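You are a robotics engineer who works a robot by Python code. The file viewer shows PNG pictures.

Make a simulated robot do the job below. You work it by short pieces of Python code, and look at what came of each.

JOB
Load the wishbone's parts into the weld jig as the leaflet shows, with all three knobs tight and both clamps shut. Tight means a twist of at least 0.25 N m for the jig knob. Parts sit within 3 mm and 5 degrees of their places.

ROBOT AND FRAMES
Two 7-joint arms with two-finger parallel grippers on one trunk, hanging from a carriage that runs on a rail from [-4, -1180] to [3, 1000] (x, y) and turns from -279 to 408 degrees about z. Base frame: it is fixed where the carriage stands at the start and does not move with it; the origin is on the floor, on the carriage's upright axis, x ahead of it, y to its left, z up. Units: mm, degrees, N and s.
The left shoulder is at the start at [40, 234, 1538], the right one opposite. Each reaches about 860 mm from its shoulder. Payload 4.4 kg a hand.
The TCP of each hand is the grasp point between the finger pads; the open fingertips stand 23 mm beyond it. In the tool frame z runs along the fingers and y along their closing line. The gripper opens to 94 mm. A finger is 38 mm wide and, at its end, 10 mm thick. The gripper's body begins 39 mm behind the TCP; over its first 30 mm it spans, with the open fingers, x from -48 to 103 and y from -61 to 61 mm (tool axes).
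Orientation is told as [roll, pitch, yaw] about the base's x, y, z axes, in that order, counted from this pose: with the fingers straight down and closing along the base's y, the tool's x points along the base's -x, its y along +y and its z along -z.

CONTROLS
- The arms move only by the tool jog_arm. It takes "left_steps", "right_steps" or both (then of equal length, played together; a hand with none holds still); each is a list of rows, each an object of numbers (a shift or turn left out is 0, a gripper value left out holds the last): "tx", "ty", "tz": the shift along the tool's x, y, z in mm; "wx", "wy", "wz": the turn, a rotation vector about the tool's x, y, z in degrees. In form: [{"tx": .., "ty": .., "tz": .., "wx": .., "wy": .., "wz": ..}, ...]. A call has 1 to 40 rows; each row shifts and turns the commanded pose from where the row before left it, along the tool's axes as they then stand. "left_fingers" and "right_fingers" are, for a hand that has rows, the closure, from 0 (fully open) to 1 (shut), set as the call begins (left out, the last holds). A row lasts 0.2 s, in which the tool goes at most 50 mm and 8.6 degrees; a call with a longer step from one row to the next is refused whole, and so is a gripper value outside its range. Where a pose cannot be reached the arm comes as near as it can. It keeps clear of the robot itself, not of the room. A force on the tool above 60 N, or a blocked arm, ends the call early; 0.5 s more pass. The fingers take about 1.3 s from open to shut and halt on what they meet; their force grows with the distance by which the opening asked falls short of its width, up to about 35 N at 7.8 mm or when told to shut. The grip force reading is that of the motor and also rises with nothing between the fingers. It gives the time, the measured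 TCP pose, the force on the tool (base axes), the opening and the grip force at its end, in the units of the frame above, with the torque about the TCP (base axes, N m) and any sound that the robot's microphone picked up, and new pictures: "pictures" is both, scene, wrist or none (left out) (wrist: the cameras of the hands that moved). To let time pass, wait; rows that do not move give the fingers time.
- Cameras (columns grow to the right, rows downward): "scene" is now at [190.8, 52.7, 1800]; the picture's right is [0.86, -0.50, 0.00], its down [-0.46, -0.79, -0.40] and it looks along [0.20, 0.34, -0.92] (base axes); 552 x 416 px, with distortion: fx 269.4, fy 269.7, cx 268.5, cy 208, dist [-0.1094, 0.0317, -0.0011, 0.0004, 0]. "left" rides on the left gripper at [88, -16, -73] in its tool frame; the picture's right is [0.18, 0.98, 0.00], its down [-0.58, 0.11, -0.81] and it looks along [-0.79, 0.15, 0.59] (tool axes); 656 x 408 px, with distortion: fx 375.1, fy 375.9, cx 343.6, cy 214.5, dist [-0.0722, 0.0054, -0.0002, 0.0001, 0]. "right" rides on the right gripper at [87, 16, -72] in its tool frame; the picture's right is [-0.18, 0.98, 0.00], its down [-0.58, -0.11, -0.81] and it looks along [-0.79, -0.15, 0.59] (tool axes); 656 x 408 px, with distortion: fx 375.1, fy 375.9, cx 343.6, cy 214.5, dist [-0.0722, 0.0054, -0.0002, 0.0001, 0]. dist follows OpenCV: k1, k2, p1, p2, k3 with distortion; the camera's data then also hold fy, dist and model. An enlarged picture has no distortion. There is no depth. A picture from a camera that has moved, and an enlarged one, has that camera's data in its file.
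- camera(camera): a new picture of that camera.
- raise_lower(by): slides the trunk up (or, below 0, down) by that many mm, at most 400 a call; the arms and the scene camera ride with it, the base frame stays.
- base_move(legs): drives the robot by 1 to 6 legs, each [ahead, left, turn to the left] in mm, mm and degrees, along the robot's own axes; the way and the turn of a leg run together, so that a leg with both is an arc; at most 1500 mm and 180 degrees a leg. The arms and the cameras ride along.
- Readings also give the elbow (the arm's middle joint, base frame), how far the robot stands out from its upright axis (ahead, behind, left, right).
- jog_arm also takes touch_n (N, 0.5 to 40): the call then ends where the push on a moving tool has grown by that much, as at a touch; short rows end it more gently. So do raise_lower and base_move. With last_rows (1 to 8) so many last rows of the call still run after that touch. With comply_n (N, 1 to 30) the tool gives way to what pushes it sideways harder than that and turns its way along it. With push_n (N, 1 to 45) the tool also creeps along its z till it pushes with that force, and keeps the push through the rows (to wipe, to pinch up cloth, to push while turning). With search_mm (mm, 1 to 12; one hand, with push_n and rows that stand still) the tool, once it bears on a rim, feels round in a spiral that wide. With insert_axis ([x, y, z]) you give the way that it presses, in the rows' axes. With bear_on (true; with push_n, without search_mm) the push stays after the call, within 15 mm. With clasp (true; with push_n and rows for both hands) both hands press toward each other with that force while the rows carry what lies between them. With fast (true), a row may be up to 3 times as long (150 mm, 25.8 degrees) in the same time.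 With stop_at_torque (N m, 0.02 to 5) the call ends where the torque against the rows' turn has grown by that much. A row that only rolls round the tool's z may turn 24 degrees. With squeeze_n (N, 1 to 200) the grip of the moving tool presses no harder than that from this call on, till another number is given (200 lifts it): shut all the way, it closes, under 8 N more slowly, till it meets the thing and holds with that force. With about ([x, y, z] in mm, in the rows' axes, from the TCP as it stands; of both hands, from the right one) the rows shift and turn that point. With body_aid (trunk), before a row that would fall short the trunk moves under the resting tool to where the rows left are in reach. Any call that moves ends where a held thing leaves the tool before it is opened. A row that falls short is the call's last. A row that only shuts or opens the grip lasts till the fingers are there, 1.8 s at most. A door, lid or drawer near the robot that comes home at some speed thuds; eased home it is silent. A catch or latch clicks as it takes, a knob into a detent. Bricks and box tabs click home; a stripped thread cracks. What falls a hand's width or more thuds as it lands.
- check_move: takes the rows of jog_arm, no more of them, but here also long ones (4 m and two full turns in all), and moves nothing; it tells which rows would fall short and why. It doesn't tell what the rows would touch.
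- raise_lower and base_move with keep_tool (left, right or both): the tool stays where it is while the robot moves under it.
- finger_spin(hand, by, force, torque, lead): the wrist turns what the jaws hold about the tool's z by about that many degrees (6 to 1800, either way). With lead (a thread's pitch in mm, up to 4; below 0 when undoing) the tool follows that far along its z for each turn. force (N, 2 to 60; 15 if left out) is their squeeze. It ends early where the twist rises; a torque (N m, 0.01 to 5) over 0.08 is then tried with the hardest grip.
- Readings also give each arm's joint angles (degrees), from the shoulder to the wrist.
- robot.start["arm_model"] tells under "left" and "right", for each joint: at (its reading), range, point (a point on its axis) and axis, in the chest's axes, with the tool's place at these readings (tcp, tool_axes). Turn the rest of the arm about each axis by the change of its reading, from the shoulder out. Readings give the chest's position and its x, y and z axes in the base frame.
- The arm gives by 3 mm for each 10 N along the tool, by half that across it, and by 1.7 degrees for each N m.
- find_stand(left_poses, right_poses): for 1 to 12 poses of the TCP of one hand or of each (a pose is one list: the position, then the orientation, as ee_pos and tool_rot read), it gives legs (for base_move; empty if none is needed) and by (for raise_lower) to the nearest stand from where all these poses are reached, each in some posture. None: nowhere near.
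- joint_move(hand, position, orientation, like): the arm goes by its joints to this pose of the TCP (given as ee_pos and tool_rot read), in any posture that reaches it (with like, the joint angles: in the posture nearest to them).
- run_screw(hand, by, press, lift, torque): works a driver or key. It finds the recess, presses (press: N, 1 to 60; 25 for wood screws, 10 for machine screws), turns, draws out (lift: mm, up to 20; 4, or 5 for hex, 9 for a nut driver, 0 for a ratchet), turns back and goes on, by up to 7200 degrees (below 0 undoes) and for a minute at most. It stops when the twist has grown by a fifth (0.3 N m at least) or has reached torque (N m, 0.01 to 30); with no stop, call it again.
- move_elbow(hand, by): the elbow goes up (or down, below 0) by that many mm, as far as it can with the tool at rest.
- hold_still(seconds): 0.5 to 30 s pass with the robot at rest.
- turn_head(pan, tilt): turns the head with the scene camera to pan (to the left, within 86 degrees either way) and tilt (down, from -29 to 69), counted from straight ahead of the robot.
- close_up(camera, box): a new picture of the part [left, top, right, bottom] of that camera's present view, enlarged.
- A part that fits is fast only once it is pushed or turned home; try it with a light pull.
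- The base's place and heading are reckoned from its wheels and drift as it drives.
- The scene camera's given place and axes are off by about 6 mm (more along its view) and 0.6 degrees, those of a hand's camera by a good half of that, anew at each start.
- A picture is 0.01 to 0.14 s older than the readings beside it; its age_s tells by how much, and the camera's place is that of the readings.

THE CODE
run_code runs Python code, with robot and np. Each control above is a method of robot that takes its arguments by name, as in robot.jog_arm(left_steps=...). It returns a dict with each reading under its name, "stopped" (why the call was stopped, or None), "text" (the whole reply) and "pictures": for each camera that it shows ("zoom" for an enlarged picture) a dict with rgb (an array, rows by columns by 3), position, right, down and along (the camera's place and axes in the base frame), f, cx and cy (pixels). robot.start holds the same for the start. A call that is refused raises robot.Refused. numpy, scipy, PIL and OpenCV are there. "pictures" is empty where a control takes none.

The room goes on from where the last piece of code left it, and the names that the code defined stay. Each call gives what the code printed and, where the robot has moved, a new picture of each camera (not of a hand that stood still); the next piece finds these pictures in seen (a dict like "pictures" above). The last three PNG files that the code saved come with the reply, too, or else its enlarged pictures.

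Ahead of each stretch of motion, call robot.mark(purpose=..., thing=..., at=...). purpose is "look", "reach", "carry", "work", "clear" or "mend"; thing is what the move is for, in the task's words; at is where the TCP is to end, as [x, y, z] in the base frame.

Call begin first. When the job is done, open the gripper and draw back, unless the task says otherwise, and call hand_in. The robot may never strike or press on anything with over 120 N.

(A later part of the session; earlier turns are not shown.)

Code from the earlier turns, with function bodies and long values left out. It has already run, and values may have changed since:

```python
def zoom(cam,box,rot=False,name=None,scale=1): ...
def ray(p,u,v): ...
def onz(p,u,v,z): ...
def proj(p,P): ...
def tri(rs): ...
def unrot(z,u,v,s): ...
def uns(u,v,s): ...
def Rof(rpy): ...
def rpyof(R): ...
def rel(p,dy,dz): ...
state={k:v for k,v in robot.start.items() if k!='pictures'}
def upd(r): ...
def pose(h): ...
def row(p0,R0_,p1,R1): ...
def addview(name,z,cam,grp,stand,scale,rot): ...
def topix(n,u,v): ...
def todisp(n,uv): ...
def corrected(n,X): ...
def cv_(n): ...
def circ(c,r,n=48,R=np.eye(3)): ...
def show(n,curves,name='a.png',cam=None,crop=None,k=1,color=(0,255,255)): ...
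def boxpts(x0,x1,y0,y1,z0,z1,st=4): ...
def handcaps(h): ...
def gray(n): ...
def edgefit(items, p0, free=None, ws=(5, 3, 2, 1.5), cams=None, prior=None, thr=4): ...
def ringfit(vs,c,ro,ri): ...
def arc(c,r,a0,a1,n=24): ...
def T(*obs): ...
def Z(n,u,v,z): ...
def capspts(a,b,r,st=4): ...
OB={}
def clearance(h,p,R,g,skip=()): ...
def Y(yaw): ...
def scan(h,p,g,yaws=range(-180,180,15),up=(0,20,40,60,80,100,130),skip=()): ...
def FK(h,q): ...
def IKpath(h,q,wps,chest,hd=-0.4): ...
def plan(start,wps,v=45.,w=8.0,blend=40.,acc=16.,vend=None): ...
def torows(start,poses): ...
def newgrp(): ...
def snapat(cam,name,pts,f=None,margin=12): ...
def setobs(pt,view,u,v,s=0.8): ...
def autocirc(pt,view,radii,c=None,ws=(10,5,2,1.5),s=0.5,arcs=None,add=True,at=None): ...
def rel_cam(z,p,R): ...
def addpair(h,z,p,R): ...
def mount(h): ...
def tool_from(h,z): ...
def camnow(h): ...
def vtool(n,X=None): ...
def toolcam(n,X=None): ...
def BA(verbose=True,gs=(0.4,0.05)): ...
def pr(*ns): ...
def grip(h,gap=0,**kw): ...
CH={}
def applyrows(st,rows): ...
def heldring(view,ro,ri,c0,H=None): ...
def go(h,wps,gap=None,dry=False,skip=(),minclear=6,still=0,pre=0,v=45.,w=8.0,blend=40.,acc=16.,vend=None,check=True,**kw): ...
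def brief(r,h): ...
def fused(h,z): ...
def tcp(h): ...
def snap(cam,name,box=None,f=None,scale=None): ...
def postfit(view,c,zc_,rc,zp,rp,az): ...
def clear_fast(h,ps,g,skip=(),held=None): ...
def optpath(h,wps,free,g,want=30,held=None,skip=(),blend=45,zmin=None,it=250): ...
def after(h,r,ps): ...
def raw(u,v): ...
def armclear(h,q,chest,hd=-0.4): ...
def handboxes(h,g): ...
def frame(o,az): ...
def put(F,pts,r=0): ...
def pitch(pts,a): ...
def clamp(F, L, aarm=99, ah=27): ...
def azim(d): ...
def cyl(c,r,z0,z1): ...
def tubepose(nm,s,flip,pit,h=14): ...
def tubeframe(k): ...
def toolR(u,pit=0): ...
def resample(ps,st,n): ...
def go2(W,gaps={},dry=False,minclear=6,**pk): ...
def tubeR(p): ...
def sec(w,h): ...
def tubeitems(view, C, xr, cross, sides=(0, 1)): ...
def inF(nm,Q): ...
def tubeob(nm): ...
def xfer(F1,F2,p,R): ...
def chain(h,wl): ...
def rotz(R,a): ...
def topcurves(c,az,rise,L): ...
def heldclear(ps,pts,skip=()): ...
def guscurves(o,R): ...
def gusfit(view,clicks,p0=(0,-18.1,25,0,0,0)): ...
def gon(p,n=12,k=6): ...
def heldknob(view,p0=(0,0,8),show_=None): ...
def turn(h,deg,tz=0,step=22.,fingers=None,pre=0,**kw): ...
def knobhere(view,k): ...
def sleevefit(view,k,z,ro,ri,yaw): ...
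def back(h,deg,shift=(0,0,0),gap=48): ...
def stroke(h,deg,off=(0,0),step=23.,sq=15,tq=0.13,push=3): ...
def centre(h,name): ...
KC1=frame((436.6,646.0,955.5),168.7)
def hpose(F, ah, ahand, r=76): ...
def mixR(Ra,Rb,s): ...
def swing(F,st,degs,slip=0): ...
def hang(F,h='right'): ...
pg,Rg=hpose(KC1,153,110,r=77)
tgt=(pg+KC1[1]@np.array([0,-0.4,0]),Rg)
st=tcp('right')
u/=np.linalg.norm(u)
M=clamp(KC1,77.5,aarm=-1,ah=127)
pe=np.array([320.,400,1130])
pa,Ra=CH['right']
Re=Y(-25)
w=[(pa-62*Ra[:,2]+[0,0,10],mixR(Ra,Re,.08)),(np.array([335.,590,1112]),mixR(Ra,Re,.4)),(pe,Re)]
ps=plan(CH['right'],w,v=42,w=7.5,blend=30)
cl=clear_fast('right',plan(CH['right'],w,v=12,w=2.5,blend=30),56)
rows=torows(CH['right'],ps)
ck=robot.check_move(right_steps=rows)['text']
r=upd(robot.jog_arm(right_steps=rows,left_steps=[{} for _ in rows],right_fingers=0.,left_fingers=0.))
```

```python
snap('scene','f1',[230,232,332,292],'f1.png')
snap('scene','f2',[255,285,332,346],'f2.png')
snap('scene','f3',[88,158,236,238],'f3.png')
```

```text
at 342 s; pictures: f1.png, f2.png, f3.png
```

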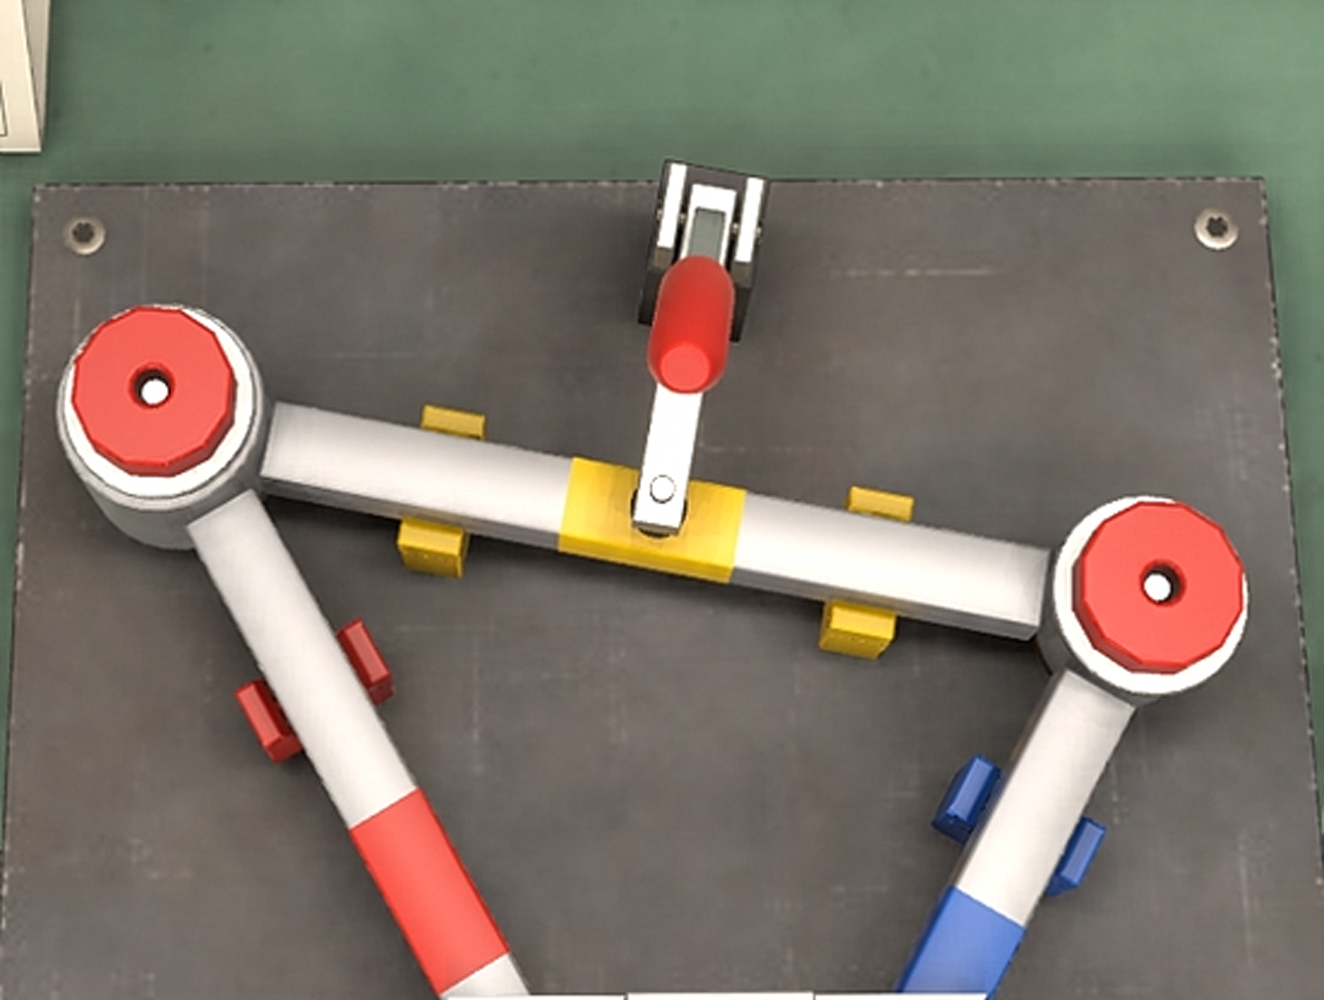

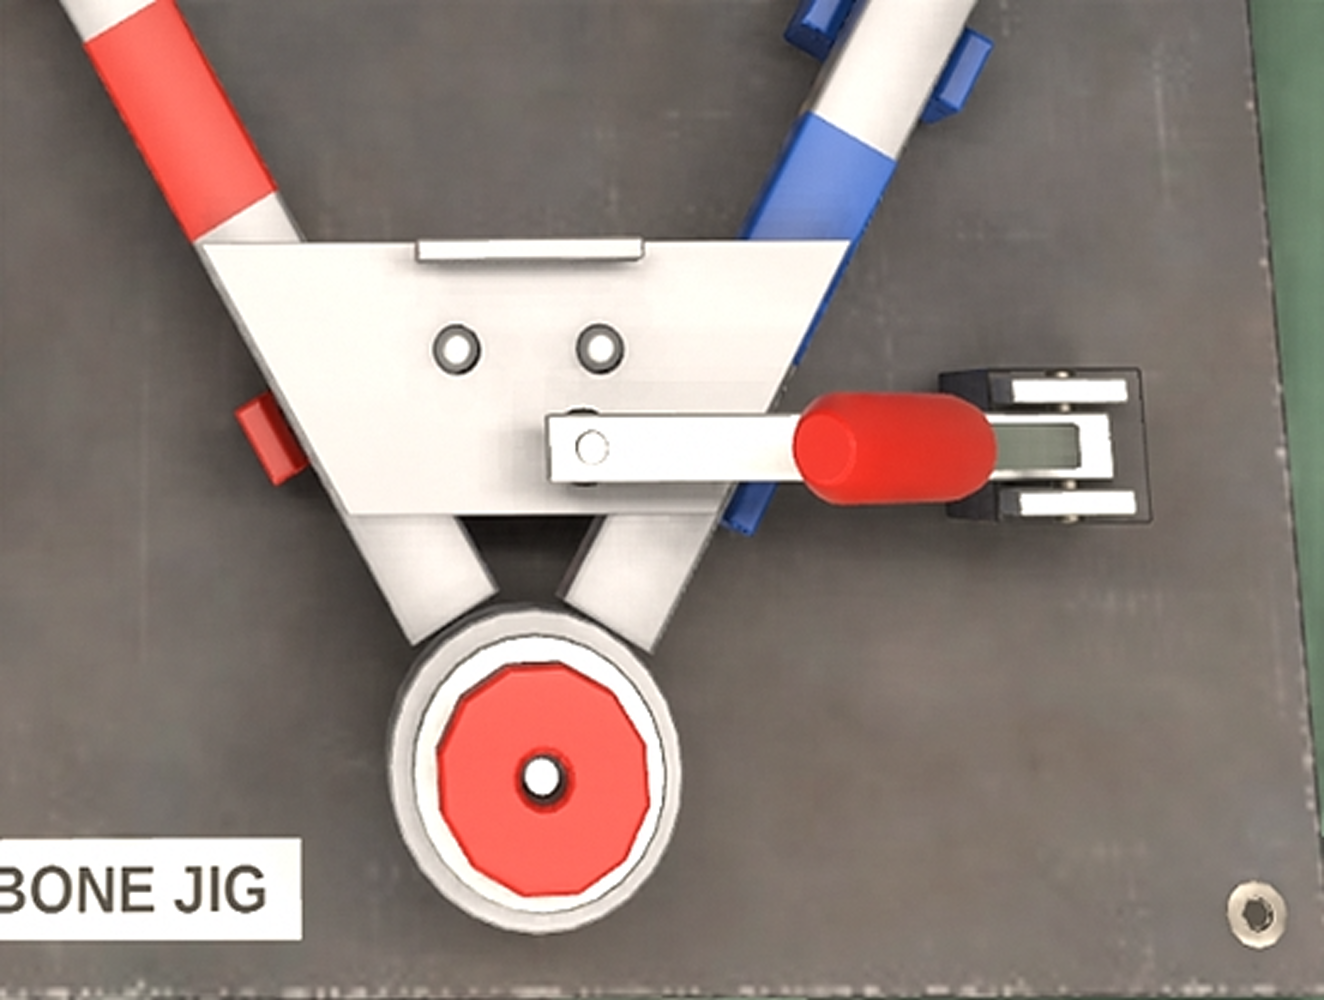

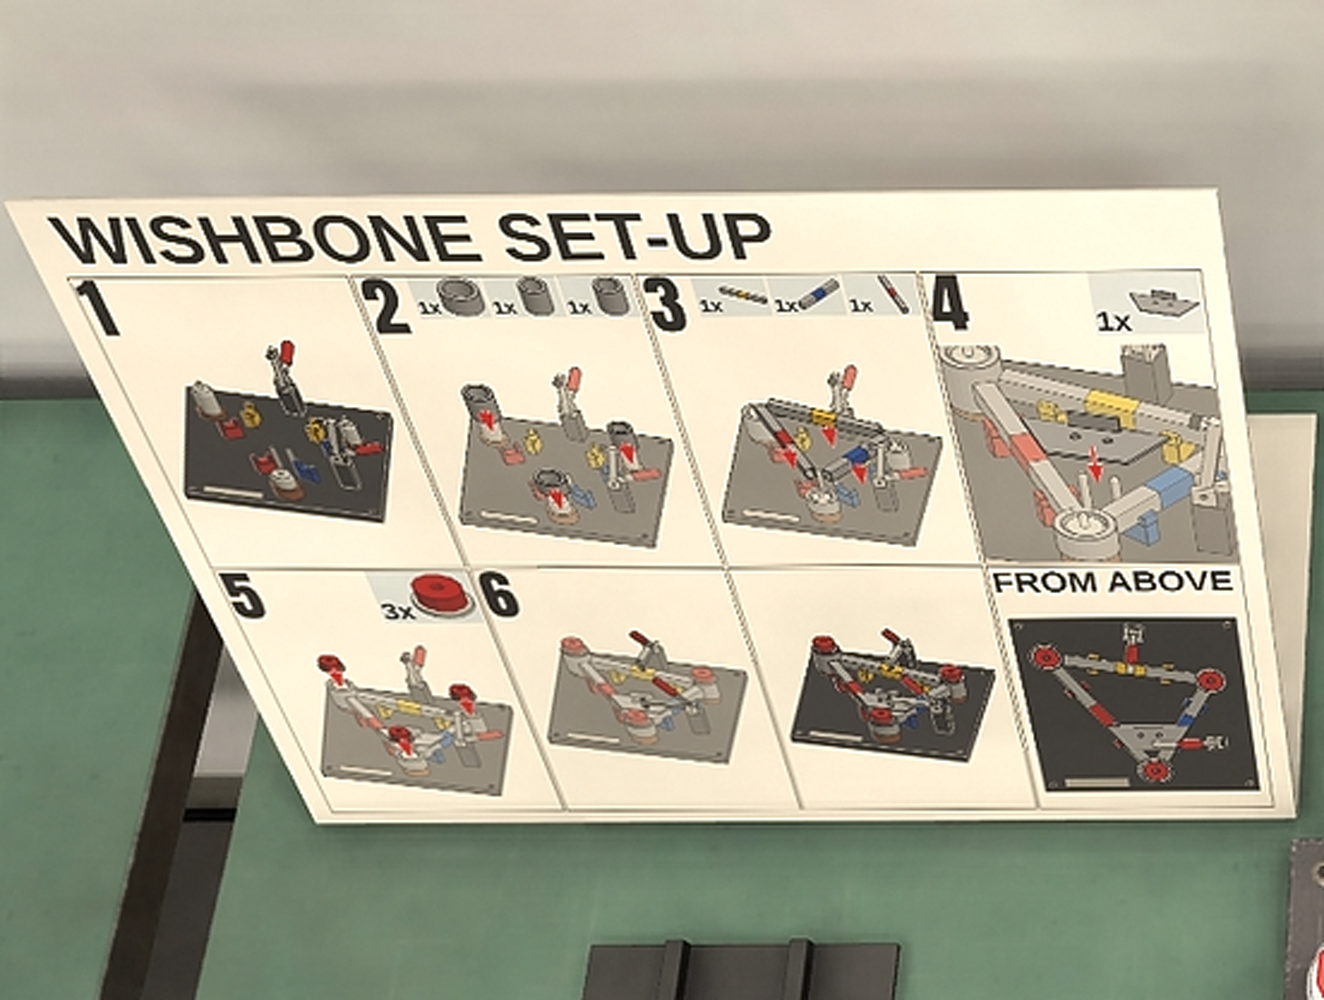

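Request:
hand_in()

```text
Handed in.
```

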